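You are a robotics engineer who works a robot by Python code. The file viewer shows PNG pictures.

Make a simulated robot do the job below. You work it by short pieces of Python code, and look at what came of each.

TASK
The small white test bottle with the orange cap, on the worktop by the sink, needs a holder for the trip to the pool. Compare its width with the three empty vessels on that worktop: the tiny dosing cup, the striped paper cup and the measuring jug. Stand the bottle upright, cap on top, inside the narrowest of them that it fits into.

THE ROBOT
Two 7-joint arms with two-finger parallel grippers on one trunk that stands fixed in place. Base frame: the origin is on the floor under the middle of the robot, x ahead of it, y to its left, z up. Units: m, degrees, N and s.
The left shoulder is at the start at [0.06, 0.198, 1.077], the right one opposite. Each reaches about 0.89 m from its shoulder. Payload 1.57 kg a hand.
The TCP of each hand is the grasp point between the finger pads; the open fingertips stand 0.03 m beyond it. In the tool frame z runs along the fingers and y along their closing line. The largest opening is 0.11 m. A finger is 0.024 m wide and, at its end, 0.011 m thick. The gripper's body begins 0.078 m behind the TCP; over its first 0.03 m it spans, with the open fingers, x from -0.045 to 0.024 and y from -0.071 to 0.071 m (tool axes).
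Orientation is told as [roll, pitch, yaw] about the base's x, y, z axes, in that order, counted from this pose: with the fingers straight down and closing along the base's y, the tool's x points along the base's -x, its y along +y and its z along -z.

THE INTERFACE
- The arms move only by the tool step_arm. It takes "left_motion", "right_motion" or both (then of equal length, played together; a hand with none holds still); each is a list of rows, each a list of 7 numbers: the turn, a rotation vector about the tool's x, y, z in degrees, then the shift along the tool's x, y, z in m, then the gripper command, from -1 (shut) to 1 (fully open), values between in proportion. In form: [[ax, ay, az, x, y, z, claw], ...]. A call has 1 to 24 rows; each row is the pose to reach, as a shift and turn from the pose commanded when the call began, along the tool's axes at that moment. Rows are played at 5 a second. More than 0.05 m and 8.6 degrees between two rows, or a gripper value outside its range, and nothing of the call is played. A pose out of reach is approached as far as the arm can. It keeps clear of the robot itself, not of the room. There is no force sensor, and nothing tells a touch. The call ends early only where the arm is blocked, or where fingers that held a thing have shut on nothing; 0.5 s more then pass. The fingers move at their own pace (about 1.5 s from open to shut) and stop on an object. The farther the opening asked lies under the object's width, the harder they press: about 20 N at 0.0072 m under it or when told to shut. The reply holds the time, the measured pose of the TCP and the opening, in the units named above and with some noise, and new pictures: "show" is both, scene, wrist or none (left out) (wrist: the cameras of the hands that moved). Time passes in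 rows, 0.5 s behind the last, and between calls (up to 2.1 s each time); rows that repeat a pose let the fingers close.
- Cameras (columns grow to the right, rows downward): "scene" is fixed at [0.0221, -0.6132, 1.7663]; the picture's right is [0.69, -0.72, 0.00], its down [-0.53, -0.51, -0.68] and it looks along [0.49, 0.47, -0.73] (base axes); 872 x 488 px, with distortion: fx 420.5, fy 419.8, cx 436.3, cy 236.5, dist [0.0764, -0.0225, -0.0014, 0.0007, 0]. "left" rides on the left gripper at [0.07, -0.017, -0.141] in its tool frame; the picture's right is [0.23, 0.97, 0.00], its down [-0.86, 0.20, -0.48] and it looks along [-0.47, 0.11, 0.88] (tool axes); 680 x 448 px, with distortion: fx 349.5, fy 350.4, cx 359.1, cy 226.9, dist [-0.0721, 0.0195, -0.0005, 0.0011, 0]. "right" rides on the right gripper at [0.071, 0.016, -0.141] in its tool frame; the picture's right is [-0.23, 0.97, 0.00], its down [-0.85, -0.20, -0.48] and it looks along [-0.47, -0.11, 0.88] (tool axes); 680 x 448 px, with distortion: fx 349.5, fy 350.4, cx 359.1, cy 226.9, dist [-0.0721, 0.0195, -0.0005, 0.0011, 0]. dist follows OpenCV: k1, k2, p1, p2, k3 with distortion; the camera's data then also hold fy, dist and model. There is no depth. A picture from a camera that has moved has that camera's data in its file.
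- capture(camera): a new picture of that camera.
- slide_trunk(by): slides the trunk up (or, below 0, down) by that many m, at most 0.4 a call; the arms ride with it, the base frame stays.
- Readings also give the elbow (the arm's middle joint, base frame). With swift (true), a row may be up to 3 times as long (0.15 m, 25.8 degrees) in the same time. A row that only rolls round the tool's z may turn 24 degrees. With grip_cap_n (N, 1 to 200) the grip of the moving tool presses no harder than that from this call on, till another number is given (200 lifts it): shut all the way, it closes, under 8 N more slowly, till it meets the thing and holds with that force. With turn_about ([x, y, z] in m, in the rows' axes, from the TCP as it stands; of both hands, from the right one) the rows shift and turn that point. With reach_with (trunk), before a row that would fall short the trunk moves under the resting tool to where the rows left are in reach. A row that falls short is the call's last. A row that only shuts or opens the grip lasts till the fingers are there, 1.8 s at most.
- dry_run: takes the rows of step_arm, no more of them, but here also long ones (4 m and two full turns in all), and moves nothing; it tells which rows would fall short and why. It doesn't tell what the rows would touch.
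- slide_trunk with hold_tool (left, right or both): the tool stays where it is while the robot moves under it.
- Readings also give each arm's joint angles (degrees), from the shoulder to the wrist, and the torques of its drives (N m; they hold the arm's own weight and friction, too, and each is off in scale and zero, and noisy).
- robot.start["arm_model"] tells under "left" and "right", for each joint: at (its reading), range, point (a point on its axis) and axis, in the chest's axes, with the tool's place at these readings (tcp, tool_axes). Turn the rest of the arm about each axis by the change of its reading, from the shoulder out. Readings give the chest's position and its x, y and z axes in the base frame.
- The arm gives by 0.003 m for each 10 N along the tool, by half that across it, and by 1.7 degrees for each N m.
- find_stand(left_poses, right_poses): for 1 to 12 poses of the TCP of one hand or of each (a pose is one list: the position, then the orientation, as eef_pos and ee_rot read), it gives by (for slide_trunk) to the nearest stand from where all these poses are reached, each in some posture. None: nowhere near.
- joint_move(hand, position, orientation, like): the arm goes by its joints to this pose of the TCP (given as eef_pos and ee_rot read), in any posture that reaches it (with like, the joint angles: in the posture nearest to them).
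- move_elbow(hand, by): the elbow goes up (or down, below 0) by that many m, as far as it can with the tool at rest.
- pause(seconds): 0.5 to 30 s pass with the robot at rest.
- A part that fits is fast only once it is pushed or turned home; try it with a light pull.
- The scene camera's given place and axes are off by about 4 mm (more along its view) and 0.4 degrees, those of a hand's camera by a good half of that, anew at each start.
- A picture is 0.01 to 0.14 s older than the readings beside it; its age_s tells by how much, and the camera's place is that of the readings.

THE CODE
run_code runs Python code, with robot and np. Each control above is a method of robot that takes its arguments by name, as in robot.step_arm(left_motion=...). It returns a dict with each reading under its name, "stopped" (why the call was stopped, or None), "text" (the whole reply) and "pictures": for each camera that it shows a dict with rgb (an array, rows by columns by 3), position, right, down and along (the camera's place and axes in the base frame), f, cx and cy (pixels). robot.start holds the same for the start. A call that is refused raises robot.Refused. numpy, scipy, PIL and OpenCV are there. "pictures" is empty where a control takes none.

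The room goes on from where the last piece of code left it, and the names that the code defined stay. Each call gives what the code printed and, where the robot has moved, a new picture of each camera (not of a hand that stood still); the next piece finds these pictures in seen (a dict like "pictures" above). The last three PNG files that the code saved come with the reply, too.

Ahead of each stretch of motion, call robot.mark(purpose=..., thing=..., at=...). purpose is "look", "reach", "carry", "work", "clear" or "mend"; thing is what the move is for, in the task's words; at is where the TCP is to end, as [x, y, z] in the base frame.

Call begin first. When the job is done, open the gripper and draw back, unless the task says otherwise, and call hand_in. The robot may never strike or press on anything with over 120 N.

Request:
begin()

```text
The code runs in /workdir/runs/start0.
time: 0.0
left_eef_pos: [0.5476, 0.1973, 1.0851]
left_ee_rot: [-0.1, 0.1, 0.0]
left_opening: 0.1101
left_joint angles: [-35.0, 27.8, -36.1, 77.0, -4.1, 80.6, 2.8]
left_joint torques: [-4.76, -10.28, 0.28, -8.77, 0.15, 0.05, -0.09]
left_elbow: [0.2126, 0.2141, 1.348]
right_eef_pos: [0.2664, -0.5415, 1.0855]
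right_ee_rot: [0.0, 0.0, 0.0]
right_opening: 0.1099
right_joint angles: [66.2, -11.2, 14.3, 99.3, -9.8, 75.9, -50.7]
right_joint torques: [-3.38, -6.78, 1.07, -9.59, -0.19, -0.05, -0.02]
right_elbow: [0.0533, -0.2766, 1.3751]
trunk travel left (down, up): [-0.525, 0.065]
chest position: [0.0026, -0.0008, 1.0769]
chest axes: [[1.0, 0.0, -0.0012], [0.0, 1.0, 0.0007], [0.0012, -0.0007, 1.0]]
at 0 s; pictures: scene, right, left
```

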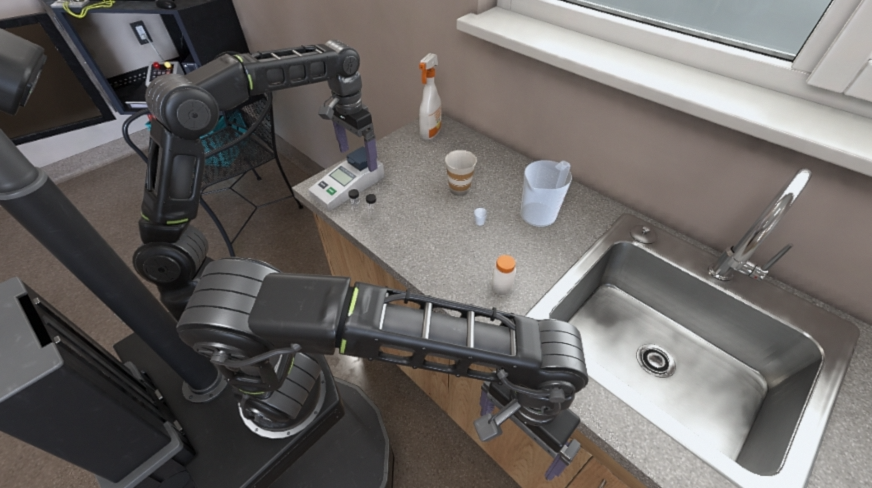

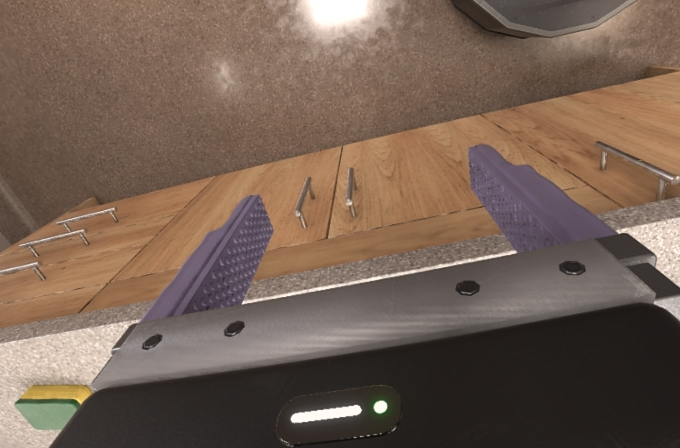

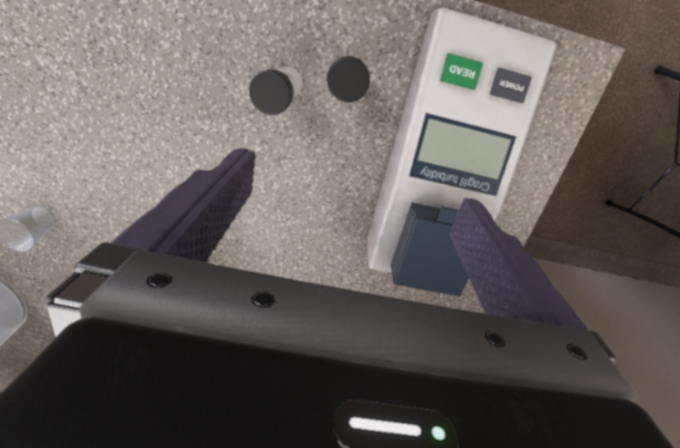

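```python
import cv2, json
from PIL import Image
S=robot.start
print(S.keys())
for k,p in S['pictures'].items():
    print(k,{a:(b if a!='rgb' else b.shape) for a,b in p.items()})
print(S['arm_model'])
im=S['pictures']['scene']['rgb']
Image.fromarray(im[130:310,420:600]).resize((1080,1080),Image.BICUBIC).save('z.png')
```

```text
dict_keys(['stopped', 'text', 'time', 'left_eef_pos', 'left_ee_rot', 'left_opening', 'left_joint angles', 'left_joint torques', 'left_elbow', 'right_eef_pos', 'right_ee_rot', 'right_opening', 'right_joint angles', 'right_joint torques', 'right_elbow', 'trunk travel left (down, up)', 'chest position', 'chest axes', 'pictures', 'arm_model'])
scene {'position': array([ 0.0221, -0.6132,  1.7663]), 'right': array([ 0.6905, -0.7233,  0.    ]), 'down': array([-0.5309, -0.5068, -0.6792]), 'along': array([ 0.4913,  0.469 , -0.7339]), 'f': 420.5, 'cx': 436.3, 'cy': 236.5, 'fy': 419.8, 'dist': array([ 0.0764, -0.0225, -0.0014,  0.0007,  0.    ]), 'model': 'radial', 'age_s': 0.043, 'rgb': (488, 872, 3)}
right {'position': array([ 0.1955, -0.526 ,  1.2268]), 'right': array([2.276e-01, 9.737e-01, 8.000e-04]), 'down': array([ 0.856 , -0.2004,  0.4766]), 'along': array([ 0.4642, -0.1077, -0.8792]), 'f': 349.5, 'cx': 359.1, 'cy': 226.9, 'fy': 350.4, 'dist': array([-0.0721,  0.0195, -0.0005,  0.0011,  0.    ]), 'model': 'radial', 'age_s': 0.038, 'rgb': (448, 680, 3)}
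left {'position': array([0.479 , 0.1811, 1.2265]), 'right': array([-0.2291,  0.9734, -0.0015]), 'down': array([0.8543, 0.2017, 0.4791]), 'along': array([ 0.4666,  0.1085, -0.8777]), 'f': 349.5, 'cx': 359.1, 'cy': 226.9, 'fy': 350.4, 'dist': array([-0.0721,  0.0195, -0.0005,  0.0011,  0.    ]), 'model': 'radial', 'age_s': 0.039, 'rgb': (448, 680, 3)}
{'left': {'at': [-34.96, 27.81, -36.09, 76.97, -4.06, 80.63, 2.81], 'range': [[-129.0, 129.0], [-84.0, 118.0], [-147.0, 147.0], [2.0, 147.0], [-164.0, 164.0], [-81.0, 81.0], [-172.0, 172.0]], 'point': [[0.0589, 0.1441, -0.1504], [0.0587, 0.1992, 0.0002], [0.094, 0.2041, 0.0855], [0.2095, 0.2133, 0.2708], [0.3211, 0.2105, 0.2892], [0.5457, 0.1997, 0.2527], [0.5458, 0.1996, 0.1827]], 'axis': [[-0.0011, 0.3436, 0.9391], [0.5733, 0.7697, -0.2809], [-0.3812, -0.0529, -0.923], [0.0362, 0.9967, -0.072], [-0.986, 0.0473, 0.1602], [0.0476, 0.9989, -0.0022], [-0.0025, 0.0023, 1.0]], 'slides': [False, False, False, False, False, False, False], 'tcp': [0.5463, 0.1992, 0.0097], 'tool_axes': [[-1.0, -0.0015, -0.0025], [-0.0015, 1.0, -0.0023], [0.0025, -0.0023, -1.0]]}, 'right': {'at': [66.17, -11.19, 14.27, 99.26, -9.79, 75.86, -50.67], 'range': [[-129.0, 129.0], [-84.0, 118.0], [-147.0, 147.0], [2.0, 147.0], [-164.0, 164.0], [-81.0, 81.0], [-172.0, 172.0]], 'point': [[0.0589, -0.1428, -0.1502], [0.0587, -0.1977, 0.0004], [0.0514, -0.2133, 0.0912], [0.0562, -0.2781, 0.2999], [0.1228, -0.3692, 0.3084], [0.2628, -0.5401, 0.253], [0.2629, -0.5402, 0.183]], 'axis': [[0.0011, 0.3422, -0.9396], [0.9146, 0.3797, 0.1394], [-0.0796, -0.1689, 0.9824], [0.7886, 0.5922, 0.1657], [0.6146, -0.7505, -0.2429], [0.7738, 0.6335, 0.0007], [0.0014, -0.0007, -1.0]], 'slides': [False, False, False, False, False, False, False], 'tcp': [0.2632, -0.5403, 0.01], 'tool_axes':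 [[-1.0, 0.0005, -0.0014], [0.0005, 1.0, -0.0007], [0.0014, -0.0007, -1.0]]}}
at 0 s; pictures: z.png
```

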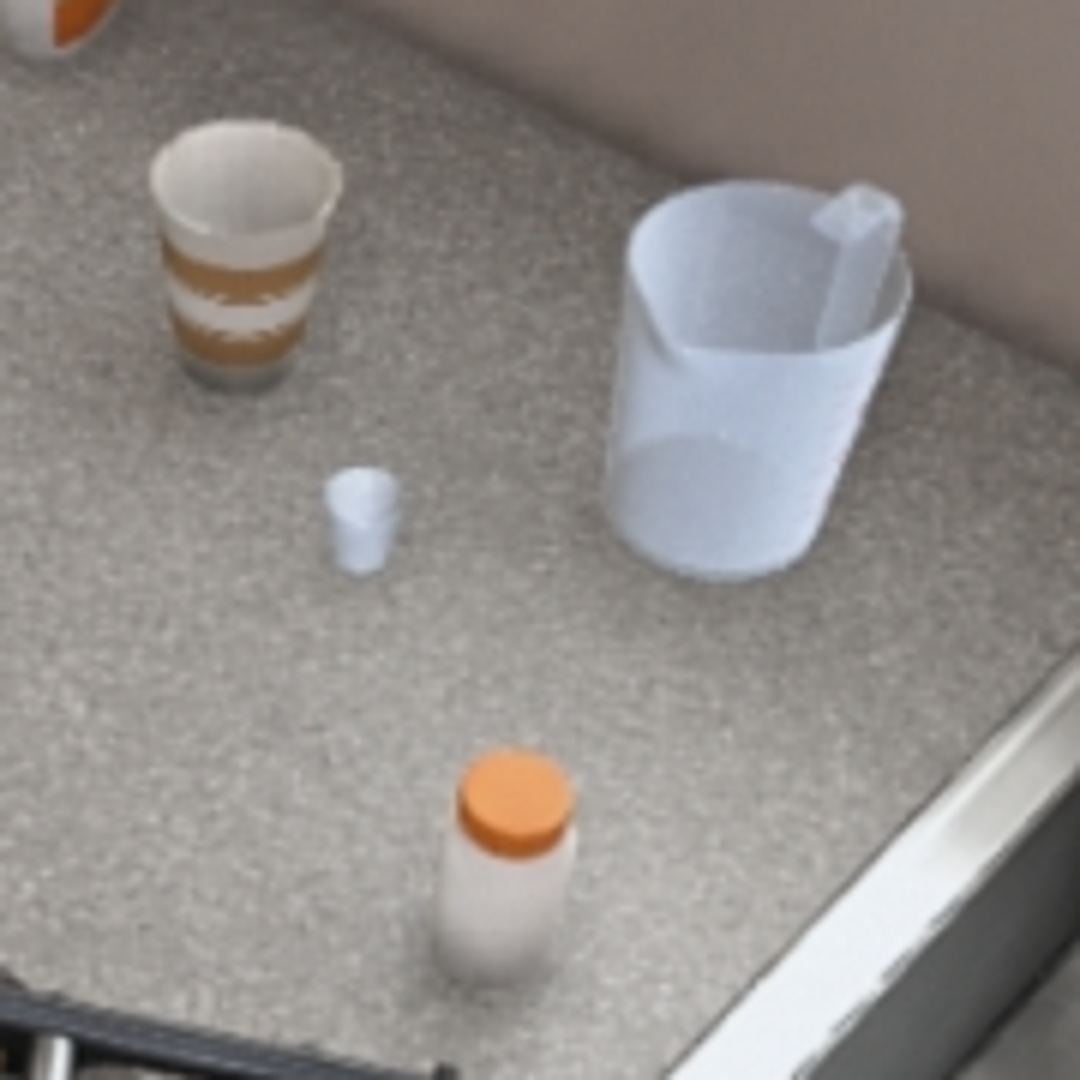

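```python
def K(p): return np.array([[p['f'],0,p['cx']],[0,p['fy'],p['cy']],[0,0,1.]])
def Rm(p): return np.array([p['right'],p['down'],p['along']])
def ray(p,u,v):
    n=cv2.undistortPointsIter(np.array([[[u,v]]],float),K(p),np.array(p['dist']),None,None,(3,100,1e-9))[0,0]
    d=Rm(p).T@np.array([n[0],n[1],1]); return d/np.linalg.norm(d)
def onz(p,u,v,z):
    d=ray(p,u,v); return p['position']+d*(z-p['position'][2])/d[2]
def proj(p,X):
    X=np.atleast_2d(X).astype(float); c=(X-p['position'])@Rm(p).T
    return cv2.projectPoints(c,np.zeros(3),np.zeros(3),K(p),np.array(p['dist']))[0][:,0]
def tri(obs):
    A=np.zeros((3,3));b=np.zeros(3)
    for p,u,v in obs:
        d=ray(p,u,v);M=np.eye(3)-np.outer(d,d);A+=M;b+=M@p['position']
    X=np.linalg.solve(A,b)
    return X,[np.round(proj(p,X)[0]-[u,v],1) for p,u,v in obs]
def avg(cam,n=8):
    ps=[robot.capture(camera=cam)['pictures'][cam] for i in range(n)]
    p=dict(ps[-1]); p['rgb']=np.mean([q['rgb'] for q in ps],0).round().astype(np.uint8)
    for k in ['position','right','down','along']: p[k]=np.mean([q[k] for q in ps],0)
    return p
def crop(p,x0,y0,x1,y1,s,name,curves=[],grid=True):
    a=cv2.resize(p['rgb'][y0:y1,x0:x1],None,fx=s,fy=s,interpolation=cv2.INTER_CUBIC).copy()
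    if grid:
        st=10 if s>=5 else 20
        for x in range((x0//st+1)*st,x1,st):
            X=int((x-x0+.5)*s); cv2.line(a,(X,0),(X,8),(255,255,0),1); cv2.putText(a,str(x),(X-14,20),0,.4,(255,255,0),1)
        for y in range((y0//st+1)*st,y1,st):
            Y=int((y-y0+.5)*s); cv2.line(a,(0,Y),(8,Y),(255,255,0),1); cv2.putText(a,str(y),(10,Y+4),0,.4,(255,255,0),1)
    for c in curves:
        for u,v in proj(p,c):
            cv2.circle(a,(int(round((u-x0+.5)*s-.5)),int(round((v-y0+.5)*s-.5))),1,(255,0,0),-1)
    Image.fromarray(a).save(name)
def circ(c,r,n=60):
    t=np.linspace(0,2*np.pi,n,endpoint=False); return np.array(c)+r*np.c_[np.cos(t),np.sin(t),0*t]
sc=avg('scene'); L0=avg('left')
crop(sc,290,140,410,230,9,'a.png'); crop(L0,230,0,640,310,3,'b.png'); crop(L0,0,180,100,360,6,'c.png')
```

```text
at 0 s; pictures: a.png, b.png, c.png
```

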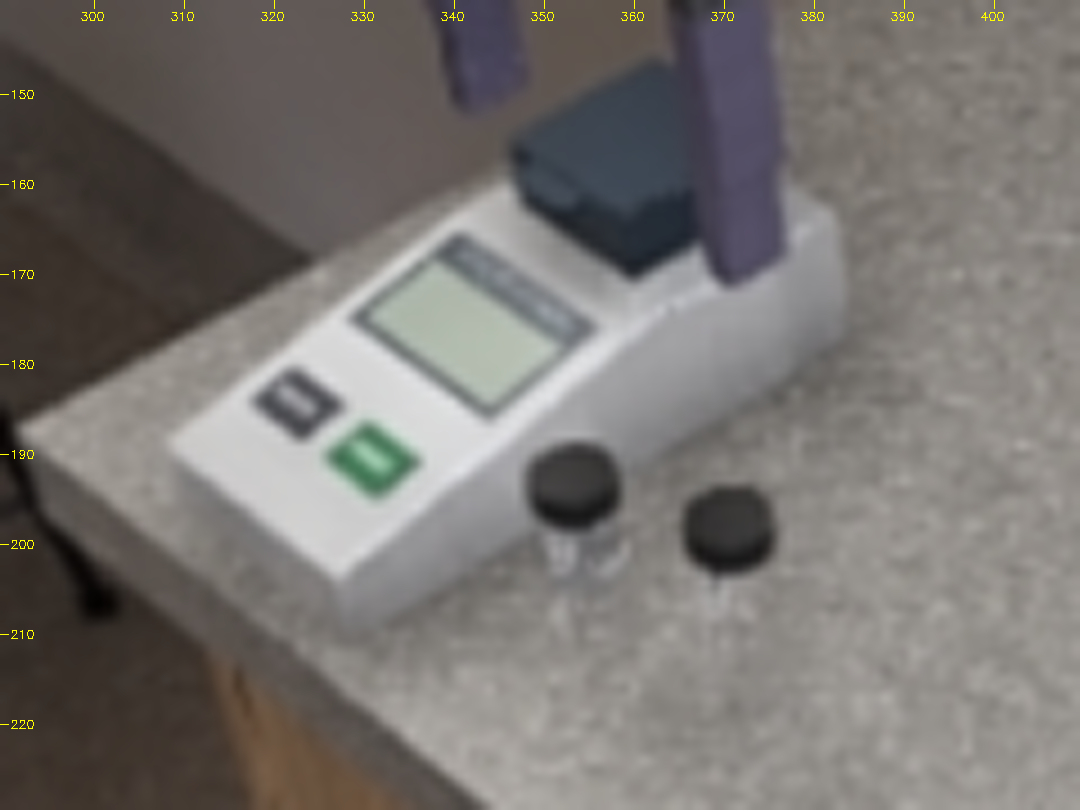

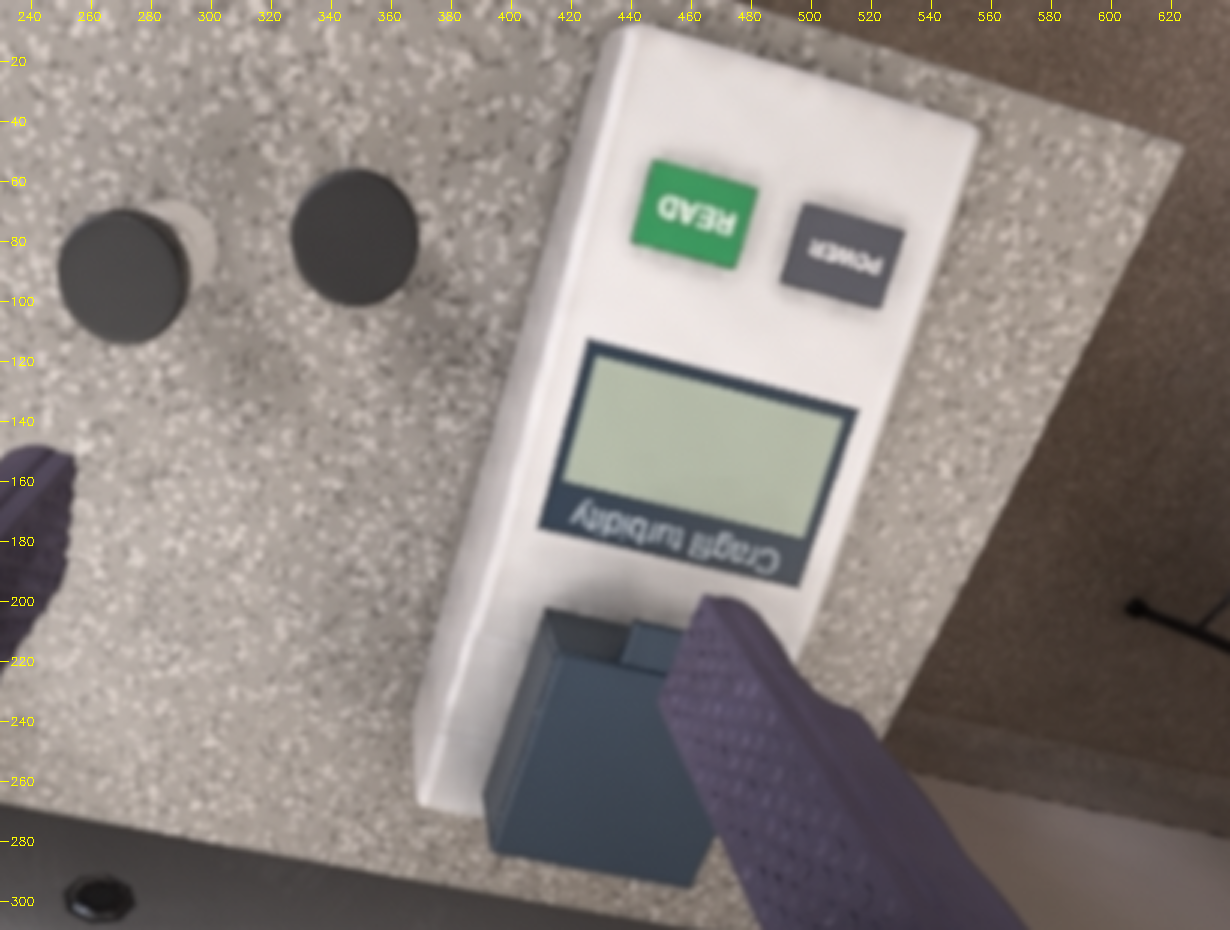

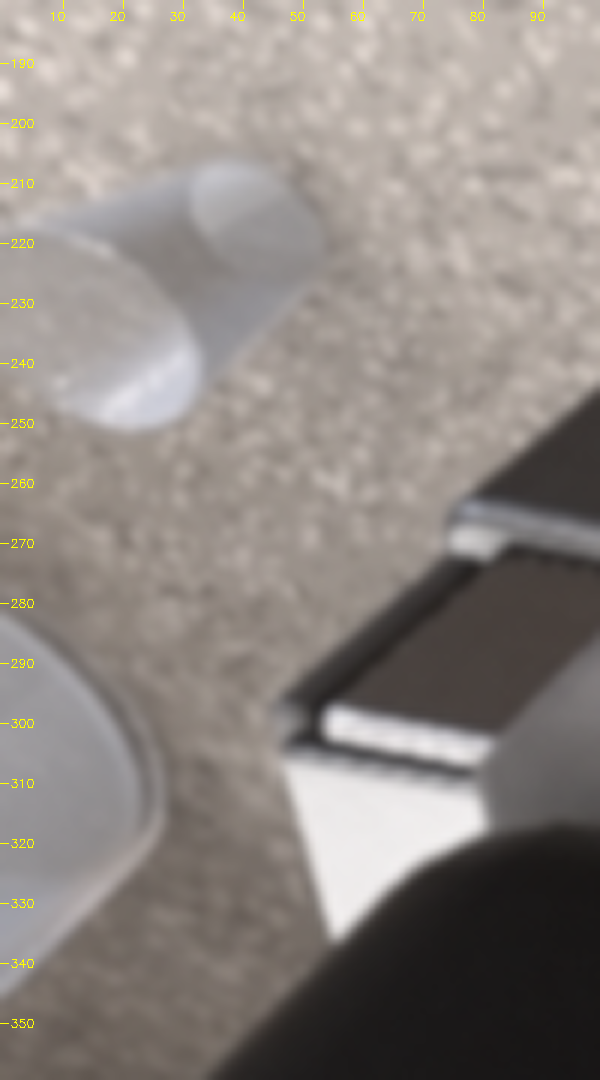

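```python
print('corner',tri([(sc,291.5,187.3),(L0,624.5,48.5)]))
print('read',tri([(sc,331,190.3),(L0,461.5,71)]))
print('power',tri([(sc,322.5,184.2),(L0,511,85)]))
print('disp',tri([(sc,344,186.3),(L0,425.5,112.5)]))
print('dose bottom',tri([(sc,480,221.7),(L0,42.5,216)]))
print('dose top',tri([(sc,480,211.5),(L0,13,234.5)]))
crop(sc,435,140,495,230,12,'a.png'); crop(sc,480,245,530,305,16,'b.png')
```

```text
corner (array([0.43273923, 0.39126441, 0.9176983 ]), [array([-0.3, -0.2]), array([-1.3,  0.3])])
read (array([0.4841031 , 0.25548123, 0.95505345]), [array([-1., -0.]), array([-3.4,  2.7])])
power (array([0.48353805, 0.29432573, 0.9559823 ]), [array([-0.8, -0.1]), array([-3. ,  1.8])])
disp (array([0.51839874, 0.23860119, 0.95844883]), [array([-1.1,  0.2]), array([-3.2,  3.2])])
dose bottom (array([ 0.71909362, -0.11715336,  0.90857228]), [array([-0.9,  1.2]), array([-1.5,  3.9])])
dose top (array([ 0.71807726, -0.11462921,  0.94848757]), [array([-0.7,  1.1]), array([-1.5,  3.8])])
at 0 s; pictures: a.png, b.png
```

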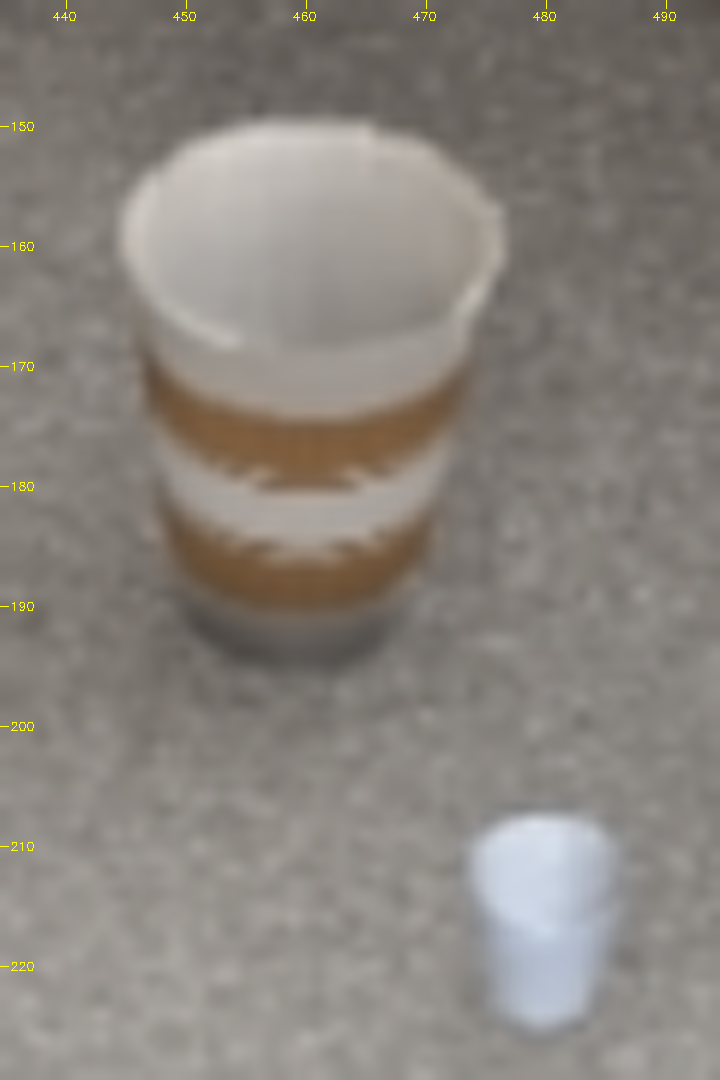

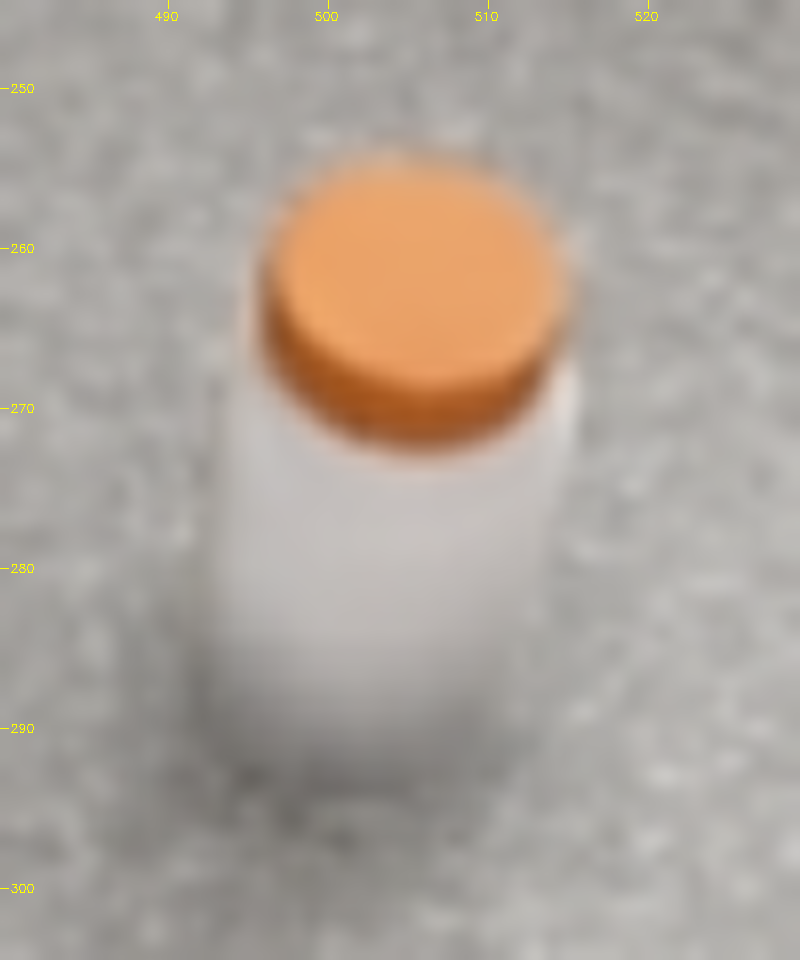

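```python
from scipy.optimize import least_squares
def cdist(p,c,r,pts):
    q=proj(p,circ(c,r,720)); out=[]
    for pt in pts:
        out.append(cv2.pointPolygonTest((q*100).astype(np.float32),(float(pt[0]*100),float(pt[1]*100)),True)/100)
    return np.array(out)
def cres(p,c,r,pts):
    return np.array([np.linalg.norm(onz(p,u,v,c[2])[:2]-c[:2])-r for u,v in pts])*1000
def fitv(p,top,bot,z0,x0):
    f=lambda x:np.r_[cres(p,np.array([x[0],x[1],z0+x[2]]),x[3],top),cres(p,np.array([x[0],x[1],z0]),x[4],bot)]
    r=least_squares(f,x0); return r.x.round(4),np.abs(r.fun).max().round(2)
A=lambda X,Y:(435+X/12-.5,140+Y/12-.5)
B=lambda X,Y:(480+X/16-.5,245+Y/16-.5)
cup_top=[A(*a) for a in [(120,235),(160,168),(230,126),(300,117),(400,130),(470,178),(506,245),(480,305),(400,343),(310,353),(220,345),(150,298)]]
cup_bot=[A(*a) for a in [(185,615),(225,652),(295,670),(360,658),(402,620)]]
b_top=[B(*a) for a in [(272,265),(320,180),(400,155),(500,180),(568,280),(530,355),(440,388),(340,358)]]
b_bot=[B(*a) for a in [(205,690),(240,760),(350,797),(460,770),(515,705)]]
d_top=[A(*a) for a in [(470,865),(500,825),(545,812),(595,828),(618,870),(545,928)]]
d_bot=[A(*a) for a in [(495,1000),(515,1025),(545,1032),(575,1022),(592,1000)]]
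for z0 in [.905,.91,.915]:
    print(z0,'cup',fitv(sc,cup_top,cup_bot,z0,[.75,0,.1,.04,.03]),'bottle',fitv(sc,b_top,b_bot,z0,[.6,-.3,.08,.02,.025]),'dose',fitv(sc,d_top,d_bot,z0,[.7,-.1,.04,.02,.01]))
c,_=fitv(sc,cup_top,cup_bot,.91,[.75,0,.1,.04,.03]); b,_=fitv(sc,b_top,b_bot,.91,[.6,-.3,.08,.02,.025])
crop(sc,435,140,495,230,12,'a.png',[circ([c[0],c[1],.91+c[2]],c[3]),circ([c[0],c[1],.91],c[4])]); crop(sc,480,245,530,305,16,'b.png',[circ([b[0],b[1],.91+b[2]],b[3]),circ([b[0],b[1],.91],b[4]),circ([b[0],b[1],.91+b[2]-.015],b[3])])
```

```text
0.905 cup (array([-0.1939, -0.7922,  1.0706,  0.0131,  1.2629]), np.float64(10.96)) bottle (array([ 0.5885, -0.2979,  0.0976,  0.0216,  0.0252]), np.float64(1.76)) dose (array([ 0.7241, -0.1138,  0.0413,  0.0185,  0.0121]), np.float64(2.68))
0.91 cup (array([-0.1929, -0.7913,  1.0646,  0.0131,  1.2559]), np.float64(10.9)) bottle (array([ 0.5853, -0.2998,  0.097 ,  0.0215,  0.0251]), np.float64(1.75)) dose (array([ 0.72  , -0.1167,  0.0411,  0.0184,  0.012 ]), np.float64(2.67))
0.915 cup (array([0.7843, 0.0181, 0.1129, 0.0464, 0.0291]), np.float64(1.93)) bottle (array([ 0.582 , -0.3016,  0.0965,  0.0214,  0.0249]), np.float64(1.74)) dose (array([ 0.716 , -0.1196,  0.0408,  0.0183,  0.012 ]), np.float64(2.65))
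Traceback (most recent call last):
  File "code4", line 24, in <module>
    crop(sc,435,140,495,230,12,'a.png',[circ([c[0],c[1],.91+c[2]],c[3]),circ([c[0],c[1],.91],c[4])]); crop(sc,480,245,530,305,16,'b.png',[circ([b[0],b[1],.91+b[2]],b[3]),circ([b[0],b[1],.91],b[4]),circ([b[0],b[1],.91+b[2]-.015],b[3])])
    ~~~~^^^^^^^^^^^^^^^^^^^^^^^^^^^^^^^^^^^^^^^^^^^^^^^^^^^^^^^^^^^^^^^^^^^^^^^^^^^^^^^^^^^^^^^^^^^^
  File "code2", line 33, in crop
    cv2.circle(a,(int(round((u-x0+.5)*s-.5)),int(round((v-y0+.5)*s-.5))),1,(255,0,0),-1)
    ~~~~~~~~~~^^^^^^^^^^^^^^^^^^^^^^^^^^^^^^^^^^^^^^^^^^^^^^^^^^^^^^^^^^^^^^^^^^^^^^^^^^
cv2.error: OpenCV(4.12.0) :-1: error: (-5:Bad argument) in function 'circle'
> Overload resolution failed:
>  - Can't parse 'center'. Sequence item with index 0 has a wrong type
>  - Can't parse 'center'. Sequence item with index 0 has a wrong type
at 0 s; pictures: none, as the robot has not moved
```

```python
c,e=fitv(sc,cup_top,cup_bot,.91,[.788,0.02,.113,.046,.03]);print(c,e)
crop(sc,435,140,495,230,12,'a.png',[circ([c[0],c[1],.91+c[2]],c[3]),circ([c[0],c[1],.91],c[4])]); crop(sc,480,245,530,305,16,'b.png',[circ([b[0],b[1],.91+b[2]],b[3]),circ([b[0],b[1],.91],b[4]),circ([b[0],b[1],.91+b[2]-.015],b[3])])
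Z=lambda X,Y:(420+X/6-.5,130+Y/6-.5)
j,e=fitv(sc,[Z(*a) for a in [(628,255),(680,197),(760,181),(912,285),(870,338),(800,355)]],[Z(*a) for a in [(607,505),(640,555),(720,582),(790,568),(820,530)]],.91,[.82,-.22,.14,.06,.05]);print(j,e)
crop(sc,505,145,590,240,10,'c.png',[circ([j[0],j[1],.91+j[2]],j[3]),circ([j[0],j[1],.91],j[4])])
for h in ['left','right']:
  for rot in [[0,0,0],[0,0,-45],[0,0,45],[0,-15,0],[0,-30,0]]:
    try:
        r=robot.find_stand(**{h+'_poses':[[.585,-.3,1.01]+rot,[.788,.02,1.16]+rot,[.788,.02,1.02]+rot]})
        print(h,rot,r['text'])
    except Exception as ex: print(h,rot,ex)
# wall / sill
for uv in [(445,116),(600,192),(860,320)]: print('wall foot',onz(sc,*uv,.91))
```

```text
[0.7887 0.0218 0.1136 0.0467 0.0292] 1.94
[ 0.8639 -0.2178  0.1477  0.0602  0.0511] 2.03
left [0, 0, 0] by: None
left [0, 0, -45] by: None
left [0, 0, 45] by: None
left [0, -15, 0] by: None
left [0, -30, 0] by: None
right [0, 0, 0] by: None
right [0, 0, -45] by: None
right [0, 0, 45] by: None
right [0, -15, 0] by: None
right [0, -30, 0] by: None
wall foot [1.06282014 0.33539007 0.91      ]
wall foot [ 1.07122794 -0.29815934  0.91      ]
wall foot [ 1.06448714 -0.92967356  0.91      ]
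at 0 s; pictures: scene, a.png, b.png, c.png
```

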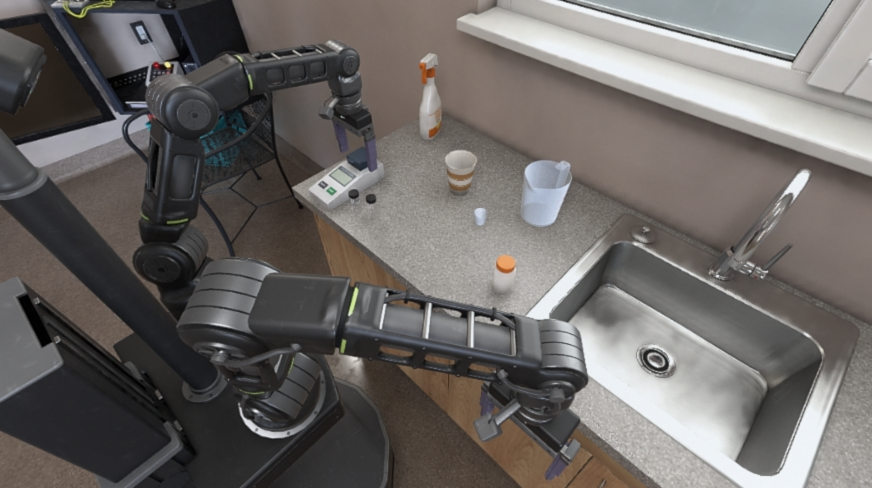

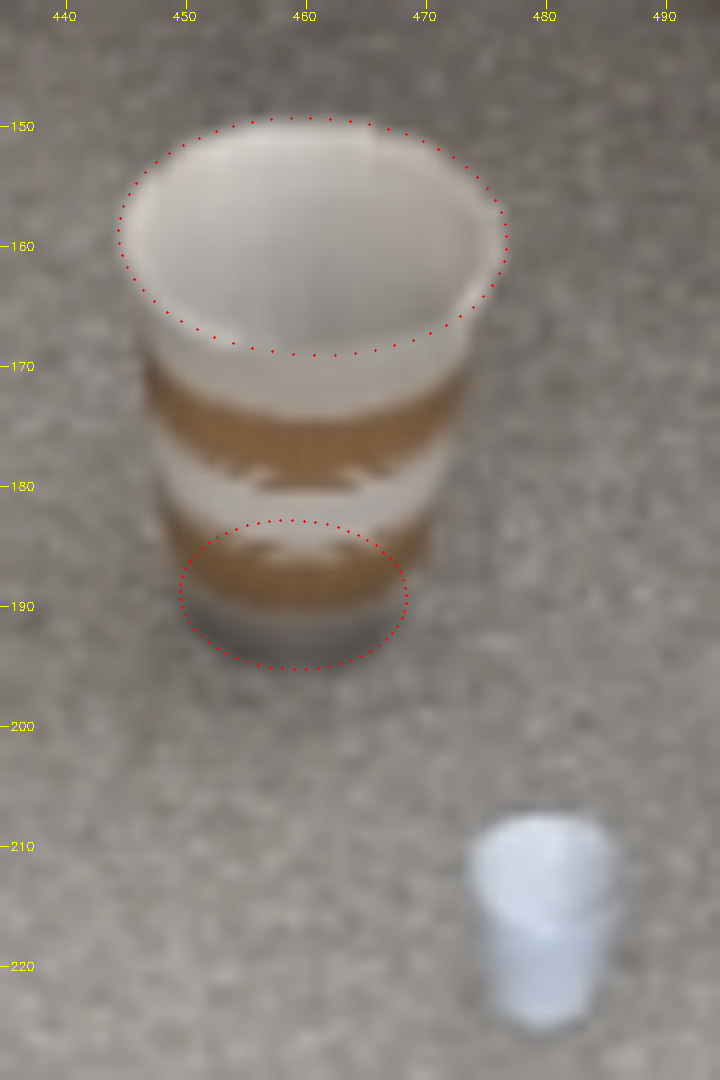

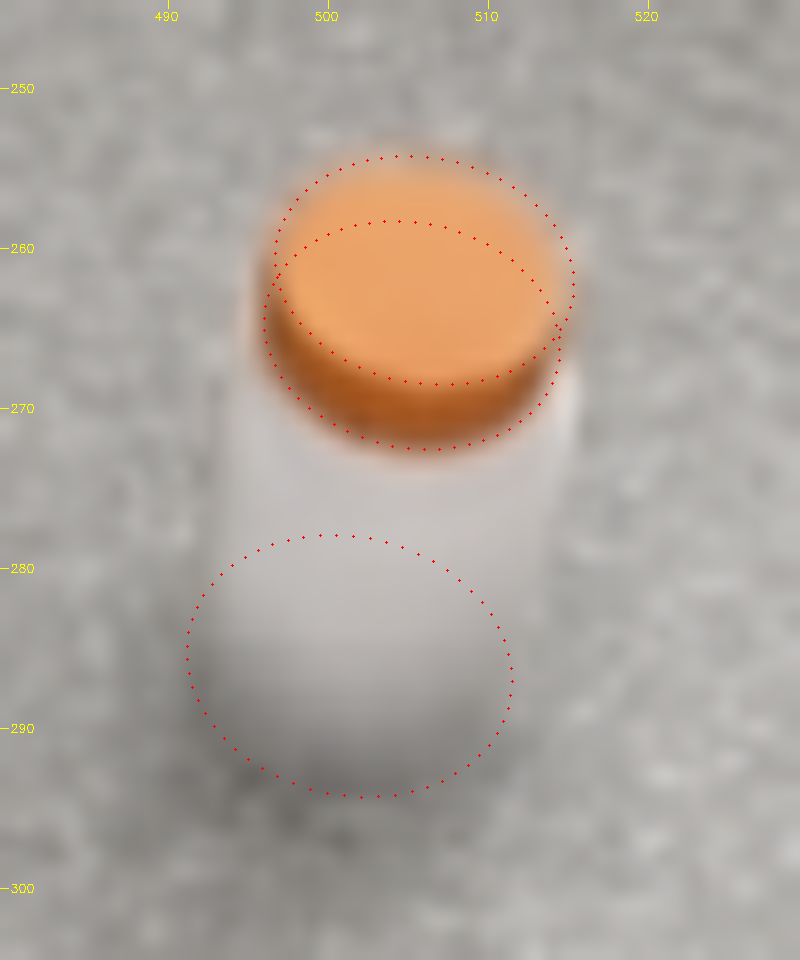

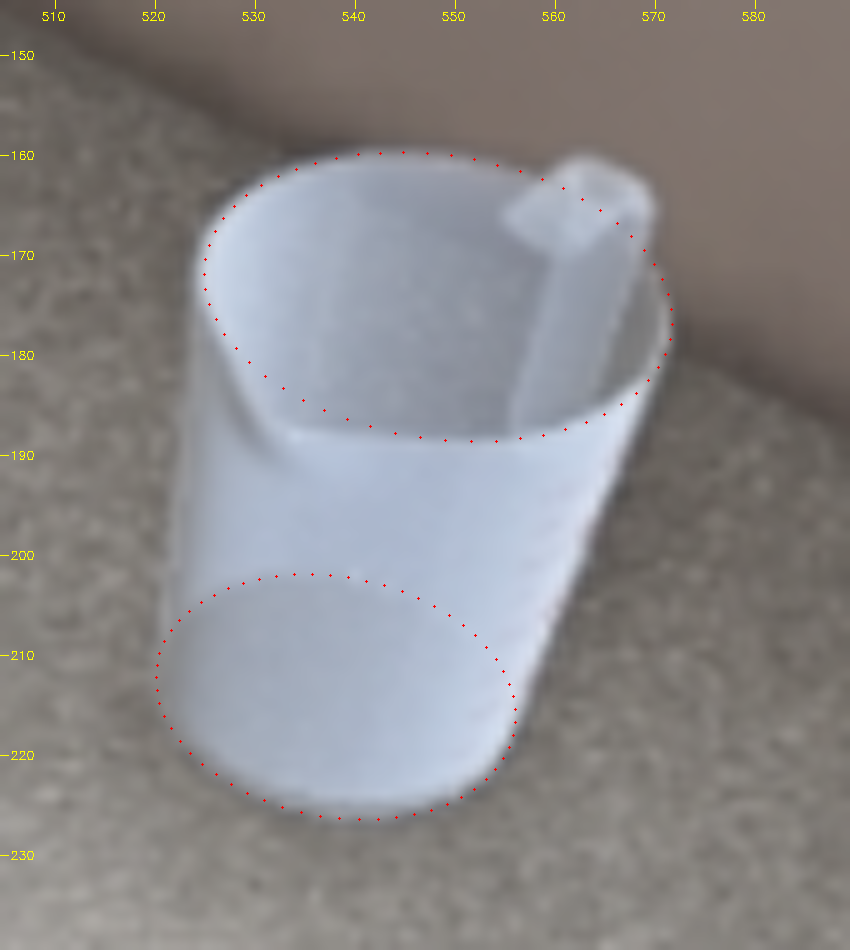

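```python
from scipy.spatial.transform import Rotation as Ro, Slerp
R0=np.diag([-1.,1,-1])
def Rof(rot): return Ro.from_euler('xyz',rot,degrees=True).as_matrix()@R0
print(Rof([0,-30,0])[:,2])
for h,yaw in [('right',17),('left',-14)]:
  for th in [25,28,30,32,34,36,38,40,45]:
    rot=[0,-th,yaw]; z=Rof(rot)[:,2]
    o=[]
    for zz in [1.003,1.06,1.13]:
        P=np.array([.788,.022,zz])-0.02*z
        o.append(robot.find_stand(**{h+'_poses':[list(P)+rot]})['text'])
    print(h,th,o)
R1=avg('right')
crop(R1,130,180,290,340,6,'a.png'); crop(R1,455,130,625,270,6,'b.png'); crop(sc,315,95,395,180,12,'c.png')
```

```text
[ 0.5        0.        -0.8660254]
right 25 ['by: None', 'by: None', 'by: None']
right 28 ['by: None', 'by: None', 'by: None']
right 30 ['by: None', 'by: None', 'by: None']
right 32 ['by: None', 'by: None', 'by: None']
right 34 ['by: None', 'by: None', 'by: None']
right 36 ['by: None', 'by: None', 'by: None']
right 38 ['by: 0.0', 'by: None', 'by: None']
right 40 ['by: 0.0', 'by: None', 'by: None']
right 45 ['by: 0.0', 'by: 0.0', 'by: None']
left 25 ['by: None', 'by: None', 'by: None']
left 28 ['by: None', 'by: None', 'by: None']
left 30 ['by: None', 'by: None', 'by: None']
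left 32 ['by: None', 'by: None', 'by: None']
left 34 ['by: None', 'by: None', 'by: None']
left 36 ['by: 0.0', 'by: None', 'by: None']
left 38 ['by: 0.0', 'by: None', 'by: None']
left 40 ['by: 0.0', 'by: 0.0', 'by: None']
left 45 ['by: 0.0', 'by: 0.0', 'by: 0.0']
at 0 s; pictures: scene, a.png, b.png, c.png
```

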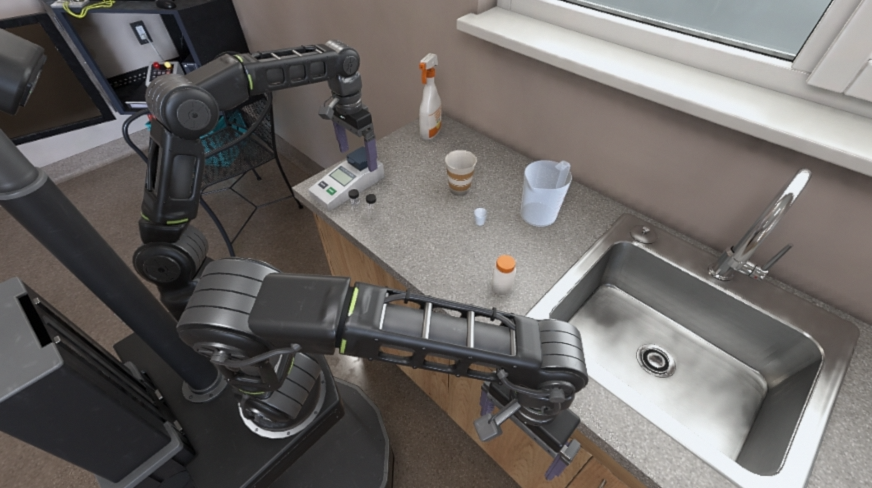

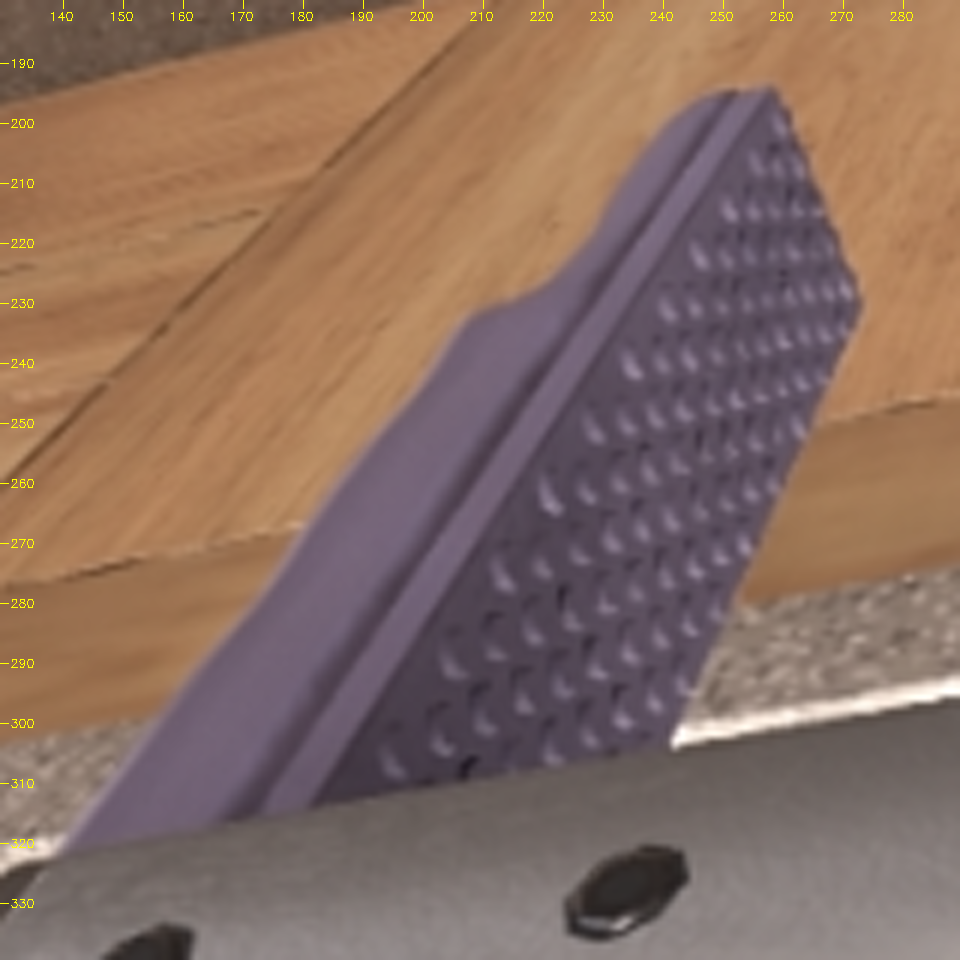

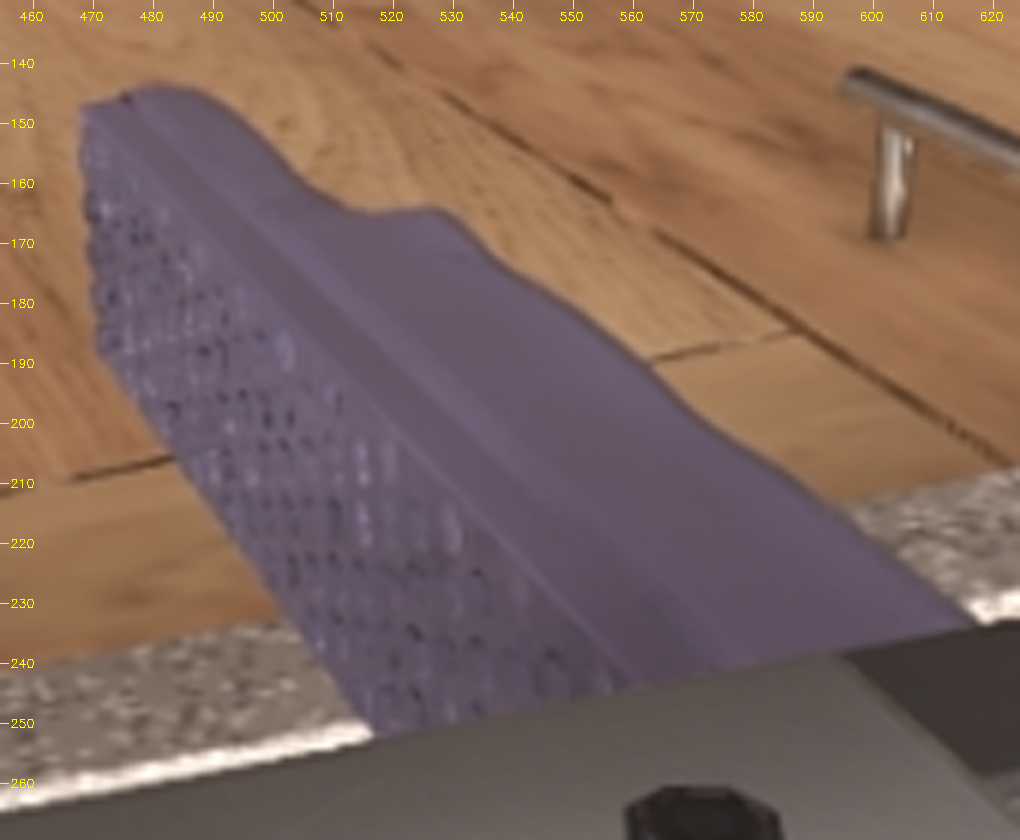

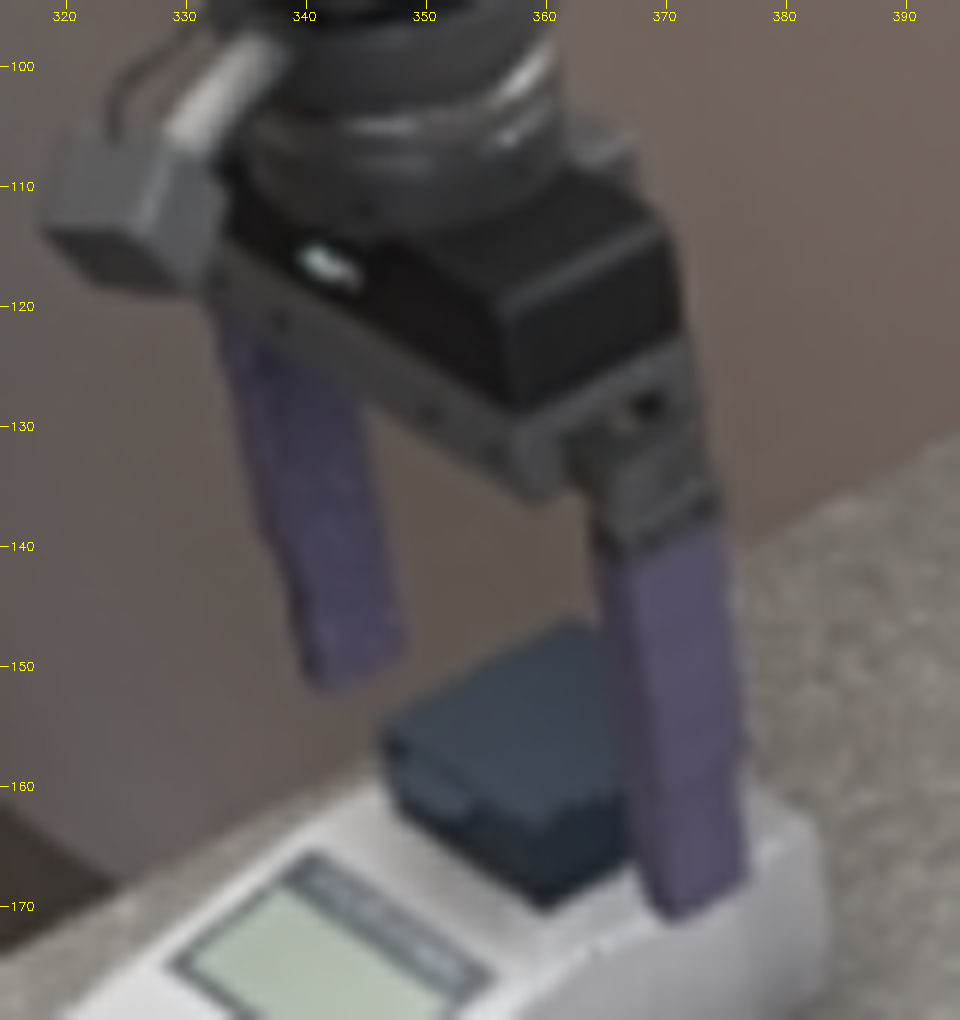

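```python
cur={'right':(np.array(S['right_eef_pos']),Rof(S['right_ee_rot'])),'left':(np.array(S['left_eef_pos']),Rof(S['left_ee_rot']))}
def row(h,P,R,g):
    p0,r0=cur[h]
    return list(map(float,np.r_[Ro.from_matrix(r0.T@R).as_rotvec(degrees=True),r0.T@(np.array(P)-p0),g]))
SH={'left':np.array([.0613,.198,1.077]),'right':np.array([.0613,-.198,1.077])}
for h,yaw in [('right',17),('left',-14)]:
  for th in [28,30,32,34,36,38]:
    R=Rof([0,-th,yaw]); P=np.array([.788,.022,1.003])-0.02*R[:,2]
    print(h,th,round(np.linalg.norm(P-.243*R[:,2]-SH[h]),3),robot.dry_run(**{h+'_motion':[row(h,P,R,1)]})['text'])
# finger profile
pT,RT=cur['right']
def tool_ray(u,v): return RT.T@(R1['position']-pT), RT.T@ray(R1,u,v)
def hit(u,v,ax,val):
    o,d=tool_ray(u,v); return (o+d*(val-o[ax])/d[ax]).round(4)
for uv in [(258.5,194),(273,231),(182,313),(242,302)]: print('inner -',hit(*uv,1,-.055))
for uv in [(468,147),(471,188),(558,243),(516,250)]: print('inner +',hit(*uv,1,.055))
for uv in [(258.5,194),(247,195),(238,204),(228,219),(221,227),(208,232),(200,243),(180,268),(160,294),(140,320)]: print('outer -',hit(*uv,0,.012))
for uv in [(468,147),(487,144),(497,150),(506,160),(515,165),(528,164),(538,174),(563,190),(590,211),(615,231)]: print('outer +',hit(*uv,0,.012))
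```

```text
right 28 0.655 right hand would fall short: row 1 (row 1: the arm is stretched; short by 0.015 m and 1.0 degrees; the last pose is in reach with the trunk moved by 0.05 m; with reach_with the robot looks for a place from which the rows are in reach)
right 30 0.646 every row is in reach
right 32 0.638 every row is in reach
right 34 0.629 every row is in reach
right 36 0.62 every row is in reach
right 38 0.612 every row is in reach
left 28 0.644 every row is in reach
left 30 0.635 every row is in reach
left 32 0.626 every row is in reach
left 34 0.618 every row is in reach
left 36 0.609 every row is in reach
left 38 0.601 every row is in reach
inner - [ 0.0106 -0.055   0.0343]
inner - [-0.013  -0.055   0.0341]
inner - [ 0.0112 -0.055  -0.0606]
inner - [-0.0129 -0.055  -0.0277]
inner + [0.0162 0.055  0.0184]
inner + [-0.0054  0.055   0.0198]
inner + [ 0.0148  0.055  -0.0659]
inner + [-0.0058  0.055  -0.0373]
outer - [ 0.012  -0.0534  0.0303]
outer - [ 0.012  -0.0609  0.033 ]
outer - [ 0.012  -0.0626  0.0222]
outer - [ 0.012  -0.0622  0.005 ]
outer - [ 0.012  -0.0629 -0.0026]
outer - [ 0.012  -0.0685 -0.005 ]
outer - [ 0.012  -0.0683 -0.0147]
outer - [ 0.012  -0.0689 -0.0331]
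outer - [ 0.012  -0.0691 -0.0486]
outer - [ 0.012  -0.0693 -0.0614]
outer + [0.012  0.058  0.0306]
outer + [0.012  0.0671 0.029 ]
outer + [0.012  0.0681 0.0177]
outer + [0.012  0.067  0.0033]
outer + [ 0.012   0.068  -0.0041]
outer + [ 0.012   0.0726 -0.0058]
outer + [ 0.012   0.0717 -0.017 ]
outer + [ 0.012   0.0729 -0.0334]
outer + [ 0.012   0.0727 -0.0497]
outer + [ 0.012   0.0725 -0.0619]
at 0 s; pictures: scene
```

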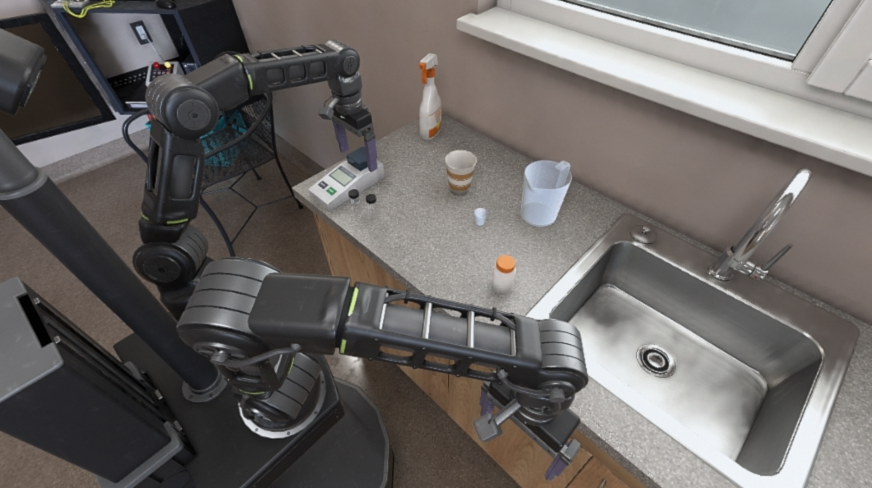

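```python
cur['right']=(np.array(S['right_eef_pos']),Rof([0,0,0]))
G=lambda w: float(np.clip(w/0.055-1,-1,1))
def ease(n): 
    t=np.arange(1,n+1)/n; return 0.5*(t*t*(3-2*t))+0.5*(t-np.sin(2*np.pi*t)/(2*np.pi)*0.6)
def line(P,R,n,g0,g1,h='right'):
    p0,r0=cur[h]; sl=Slerp([0,1],Ro.from_matrix([r0,R]))
    return [(p0+(np.array(P)-p0)*s,sl(min(s,1)).as_matrix(),g0+(g1-g0)*min(s,1)) for s in ease(n)]
def play(poses,h='right',dry=False,**kw):
    rows=[row(h,*p) for p in poses]
    if dry: return robot.dry_run(**{h+'_motion':rows})['text']
    r=robot.step_arm(**{h+'_motion':rows},**kw)
    cur[h]=(np.array(poses[-1][0]),poses[-1][1])
    print(r['text']); print('cmd',cur[h][0].round(4)); return r
Rg=Rof([0,-30,-10])
cap=np.array([.585,-.300,1.007])
Pg=cap+[0,0,-.005]-0.03*Rg[:,2]
Ppre=Pg-0.055*Rg[:,2]
ps=line(Ppre,Rg,14,1,G(.085))
t=play(ps,dry=True);print(t,Ppre)
if 'every row' in t:
    robot.mark(purpose='reach',thing='white test bottle with the orange cap',at=[float(x) for x in Pg])
    r=play(ps)
```

```text
every row is in reach [ 0.54314567 -0.29261995  1.07561216]
time: 4.0
left_eef_pos: [0.548, 0.1977, 1.0854]
left_ee_rot: [0.0, 0.2, 0.0]
left_opening: 0.1101
left_joint angles: [-35.0, 27.9, -36.1, 76.9, -4.1, 80.7, 2.8]
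left_joint torques: [-5.1, -10.85, 0.13, -8.51, 0.07, -0.03, -0.05]
left_elbow: [0.212, 0.2123, 1.3488]
right_eef_pos: [0.5427, -0.293, 1.0736]
right_ee_rot: [0.0, -30.0, -10.0]
right_opening: 0.085
right_joint angles: [56.9, -0.4, 57.1, 111.2, -34.1, 42.2, 25.1]
right_joint torques: [-5.16, -6.2, 2.33, -9.21, -0.24, -0.9, -0.05]
right_elbow: [0.0972, -0.303, 1.366]
right joints allow a turn about the tool's z of: [140.0, -190.0]
trunk travel left (down, up): [-0.525, 0.065]
chest position: [0.003, -0.0004, 1.0774]
chest axes: [[1.0, 0.0, -0.0016], [0.0, 1.0, 0.0003], [0.0016, -0.0003, 1.0]]
cmd [ 0.5431 -0.2926  1.0756]
at 4 s; pictures: scene, right
```

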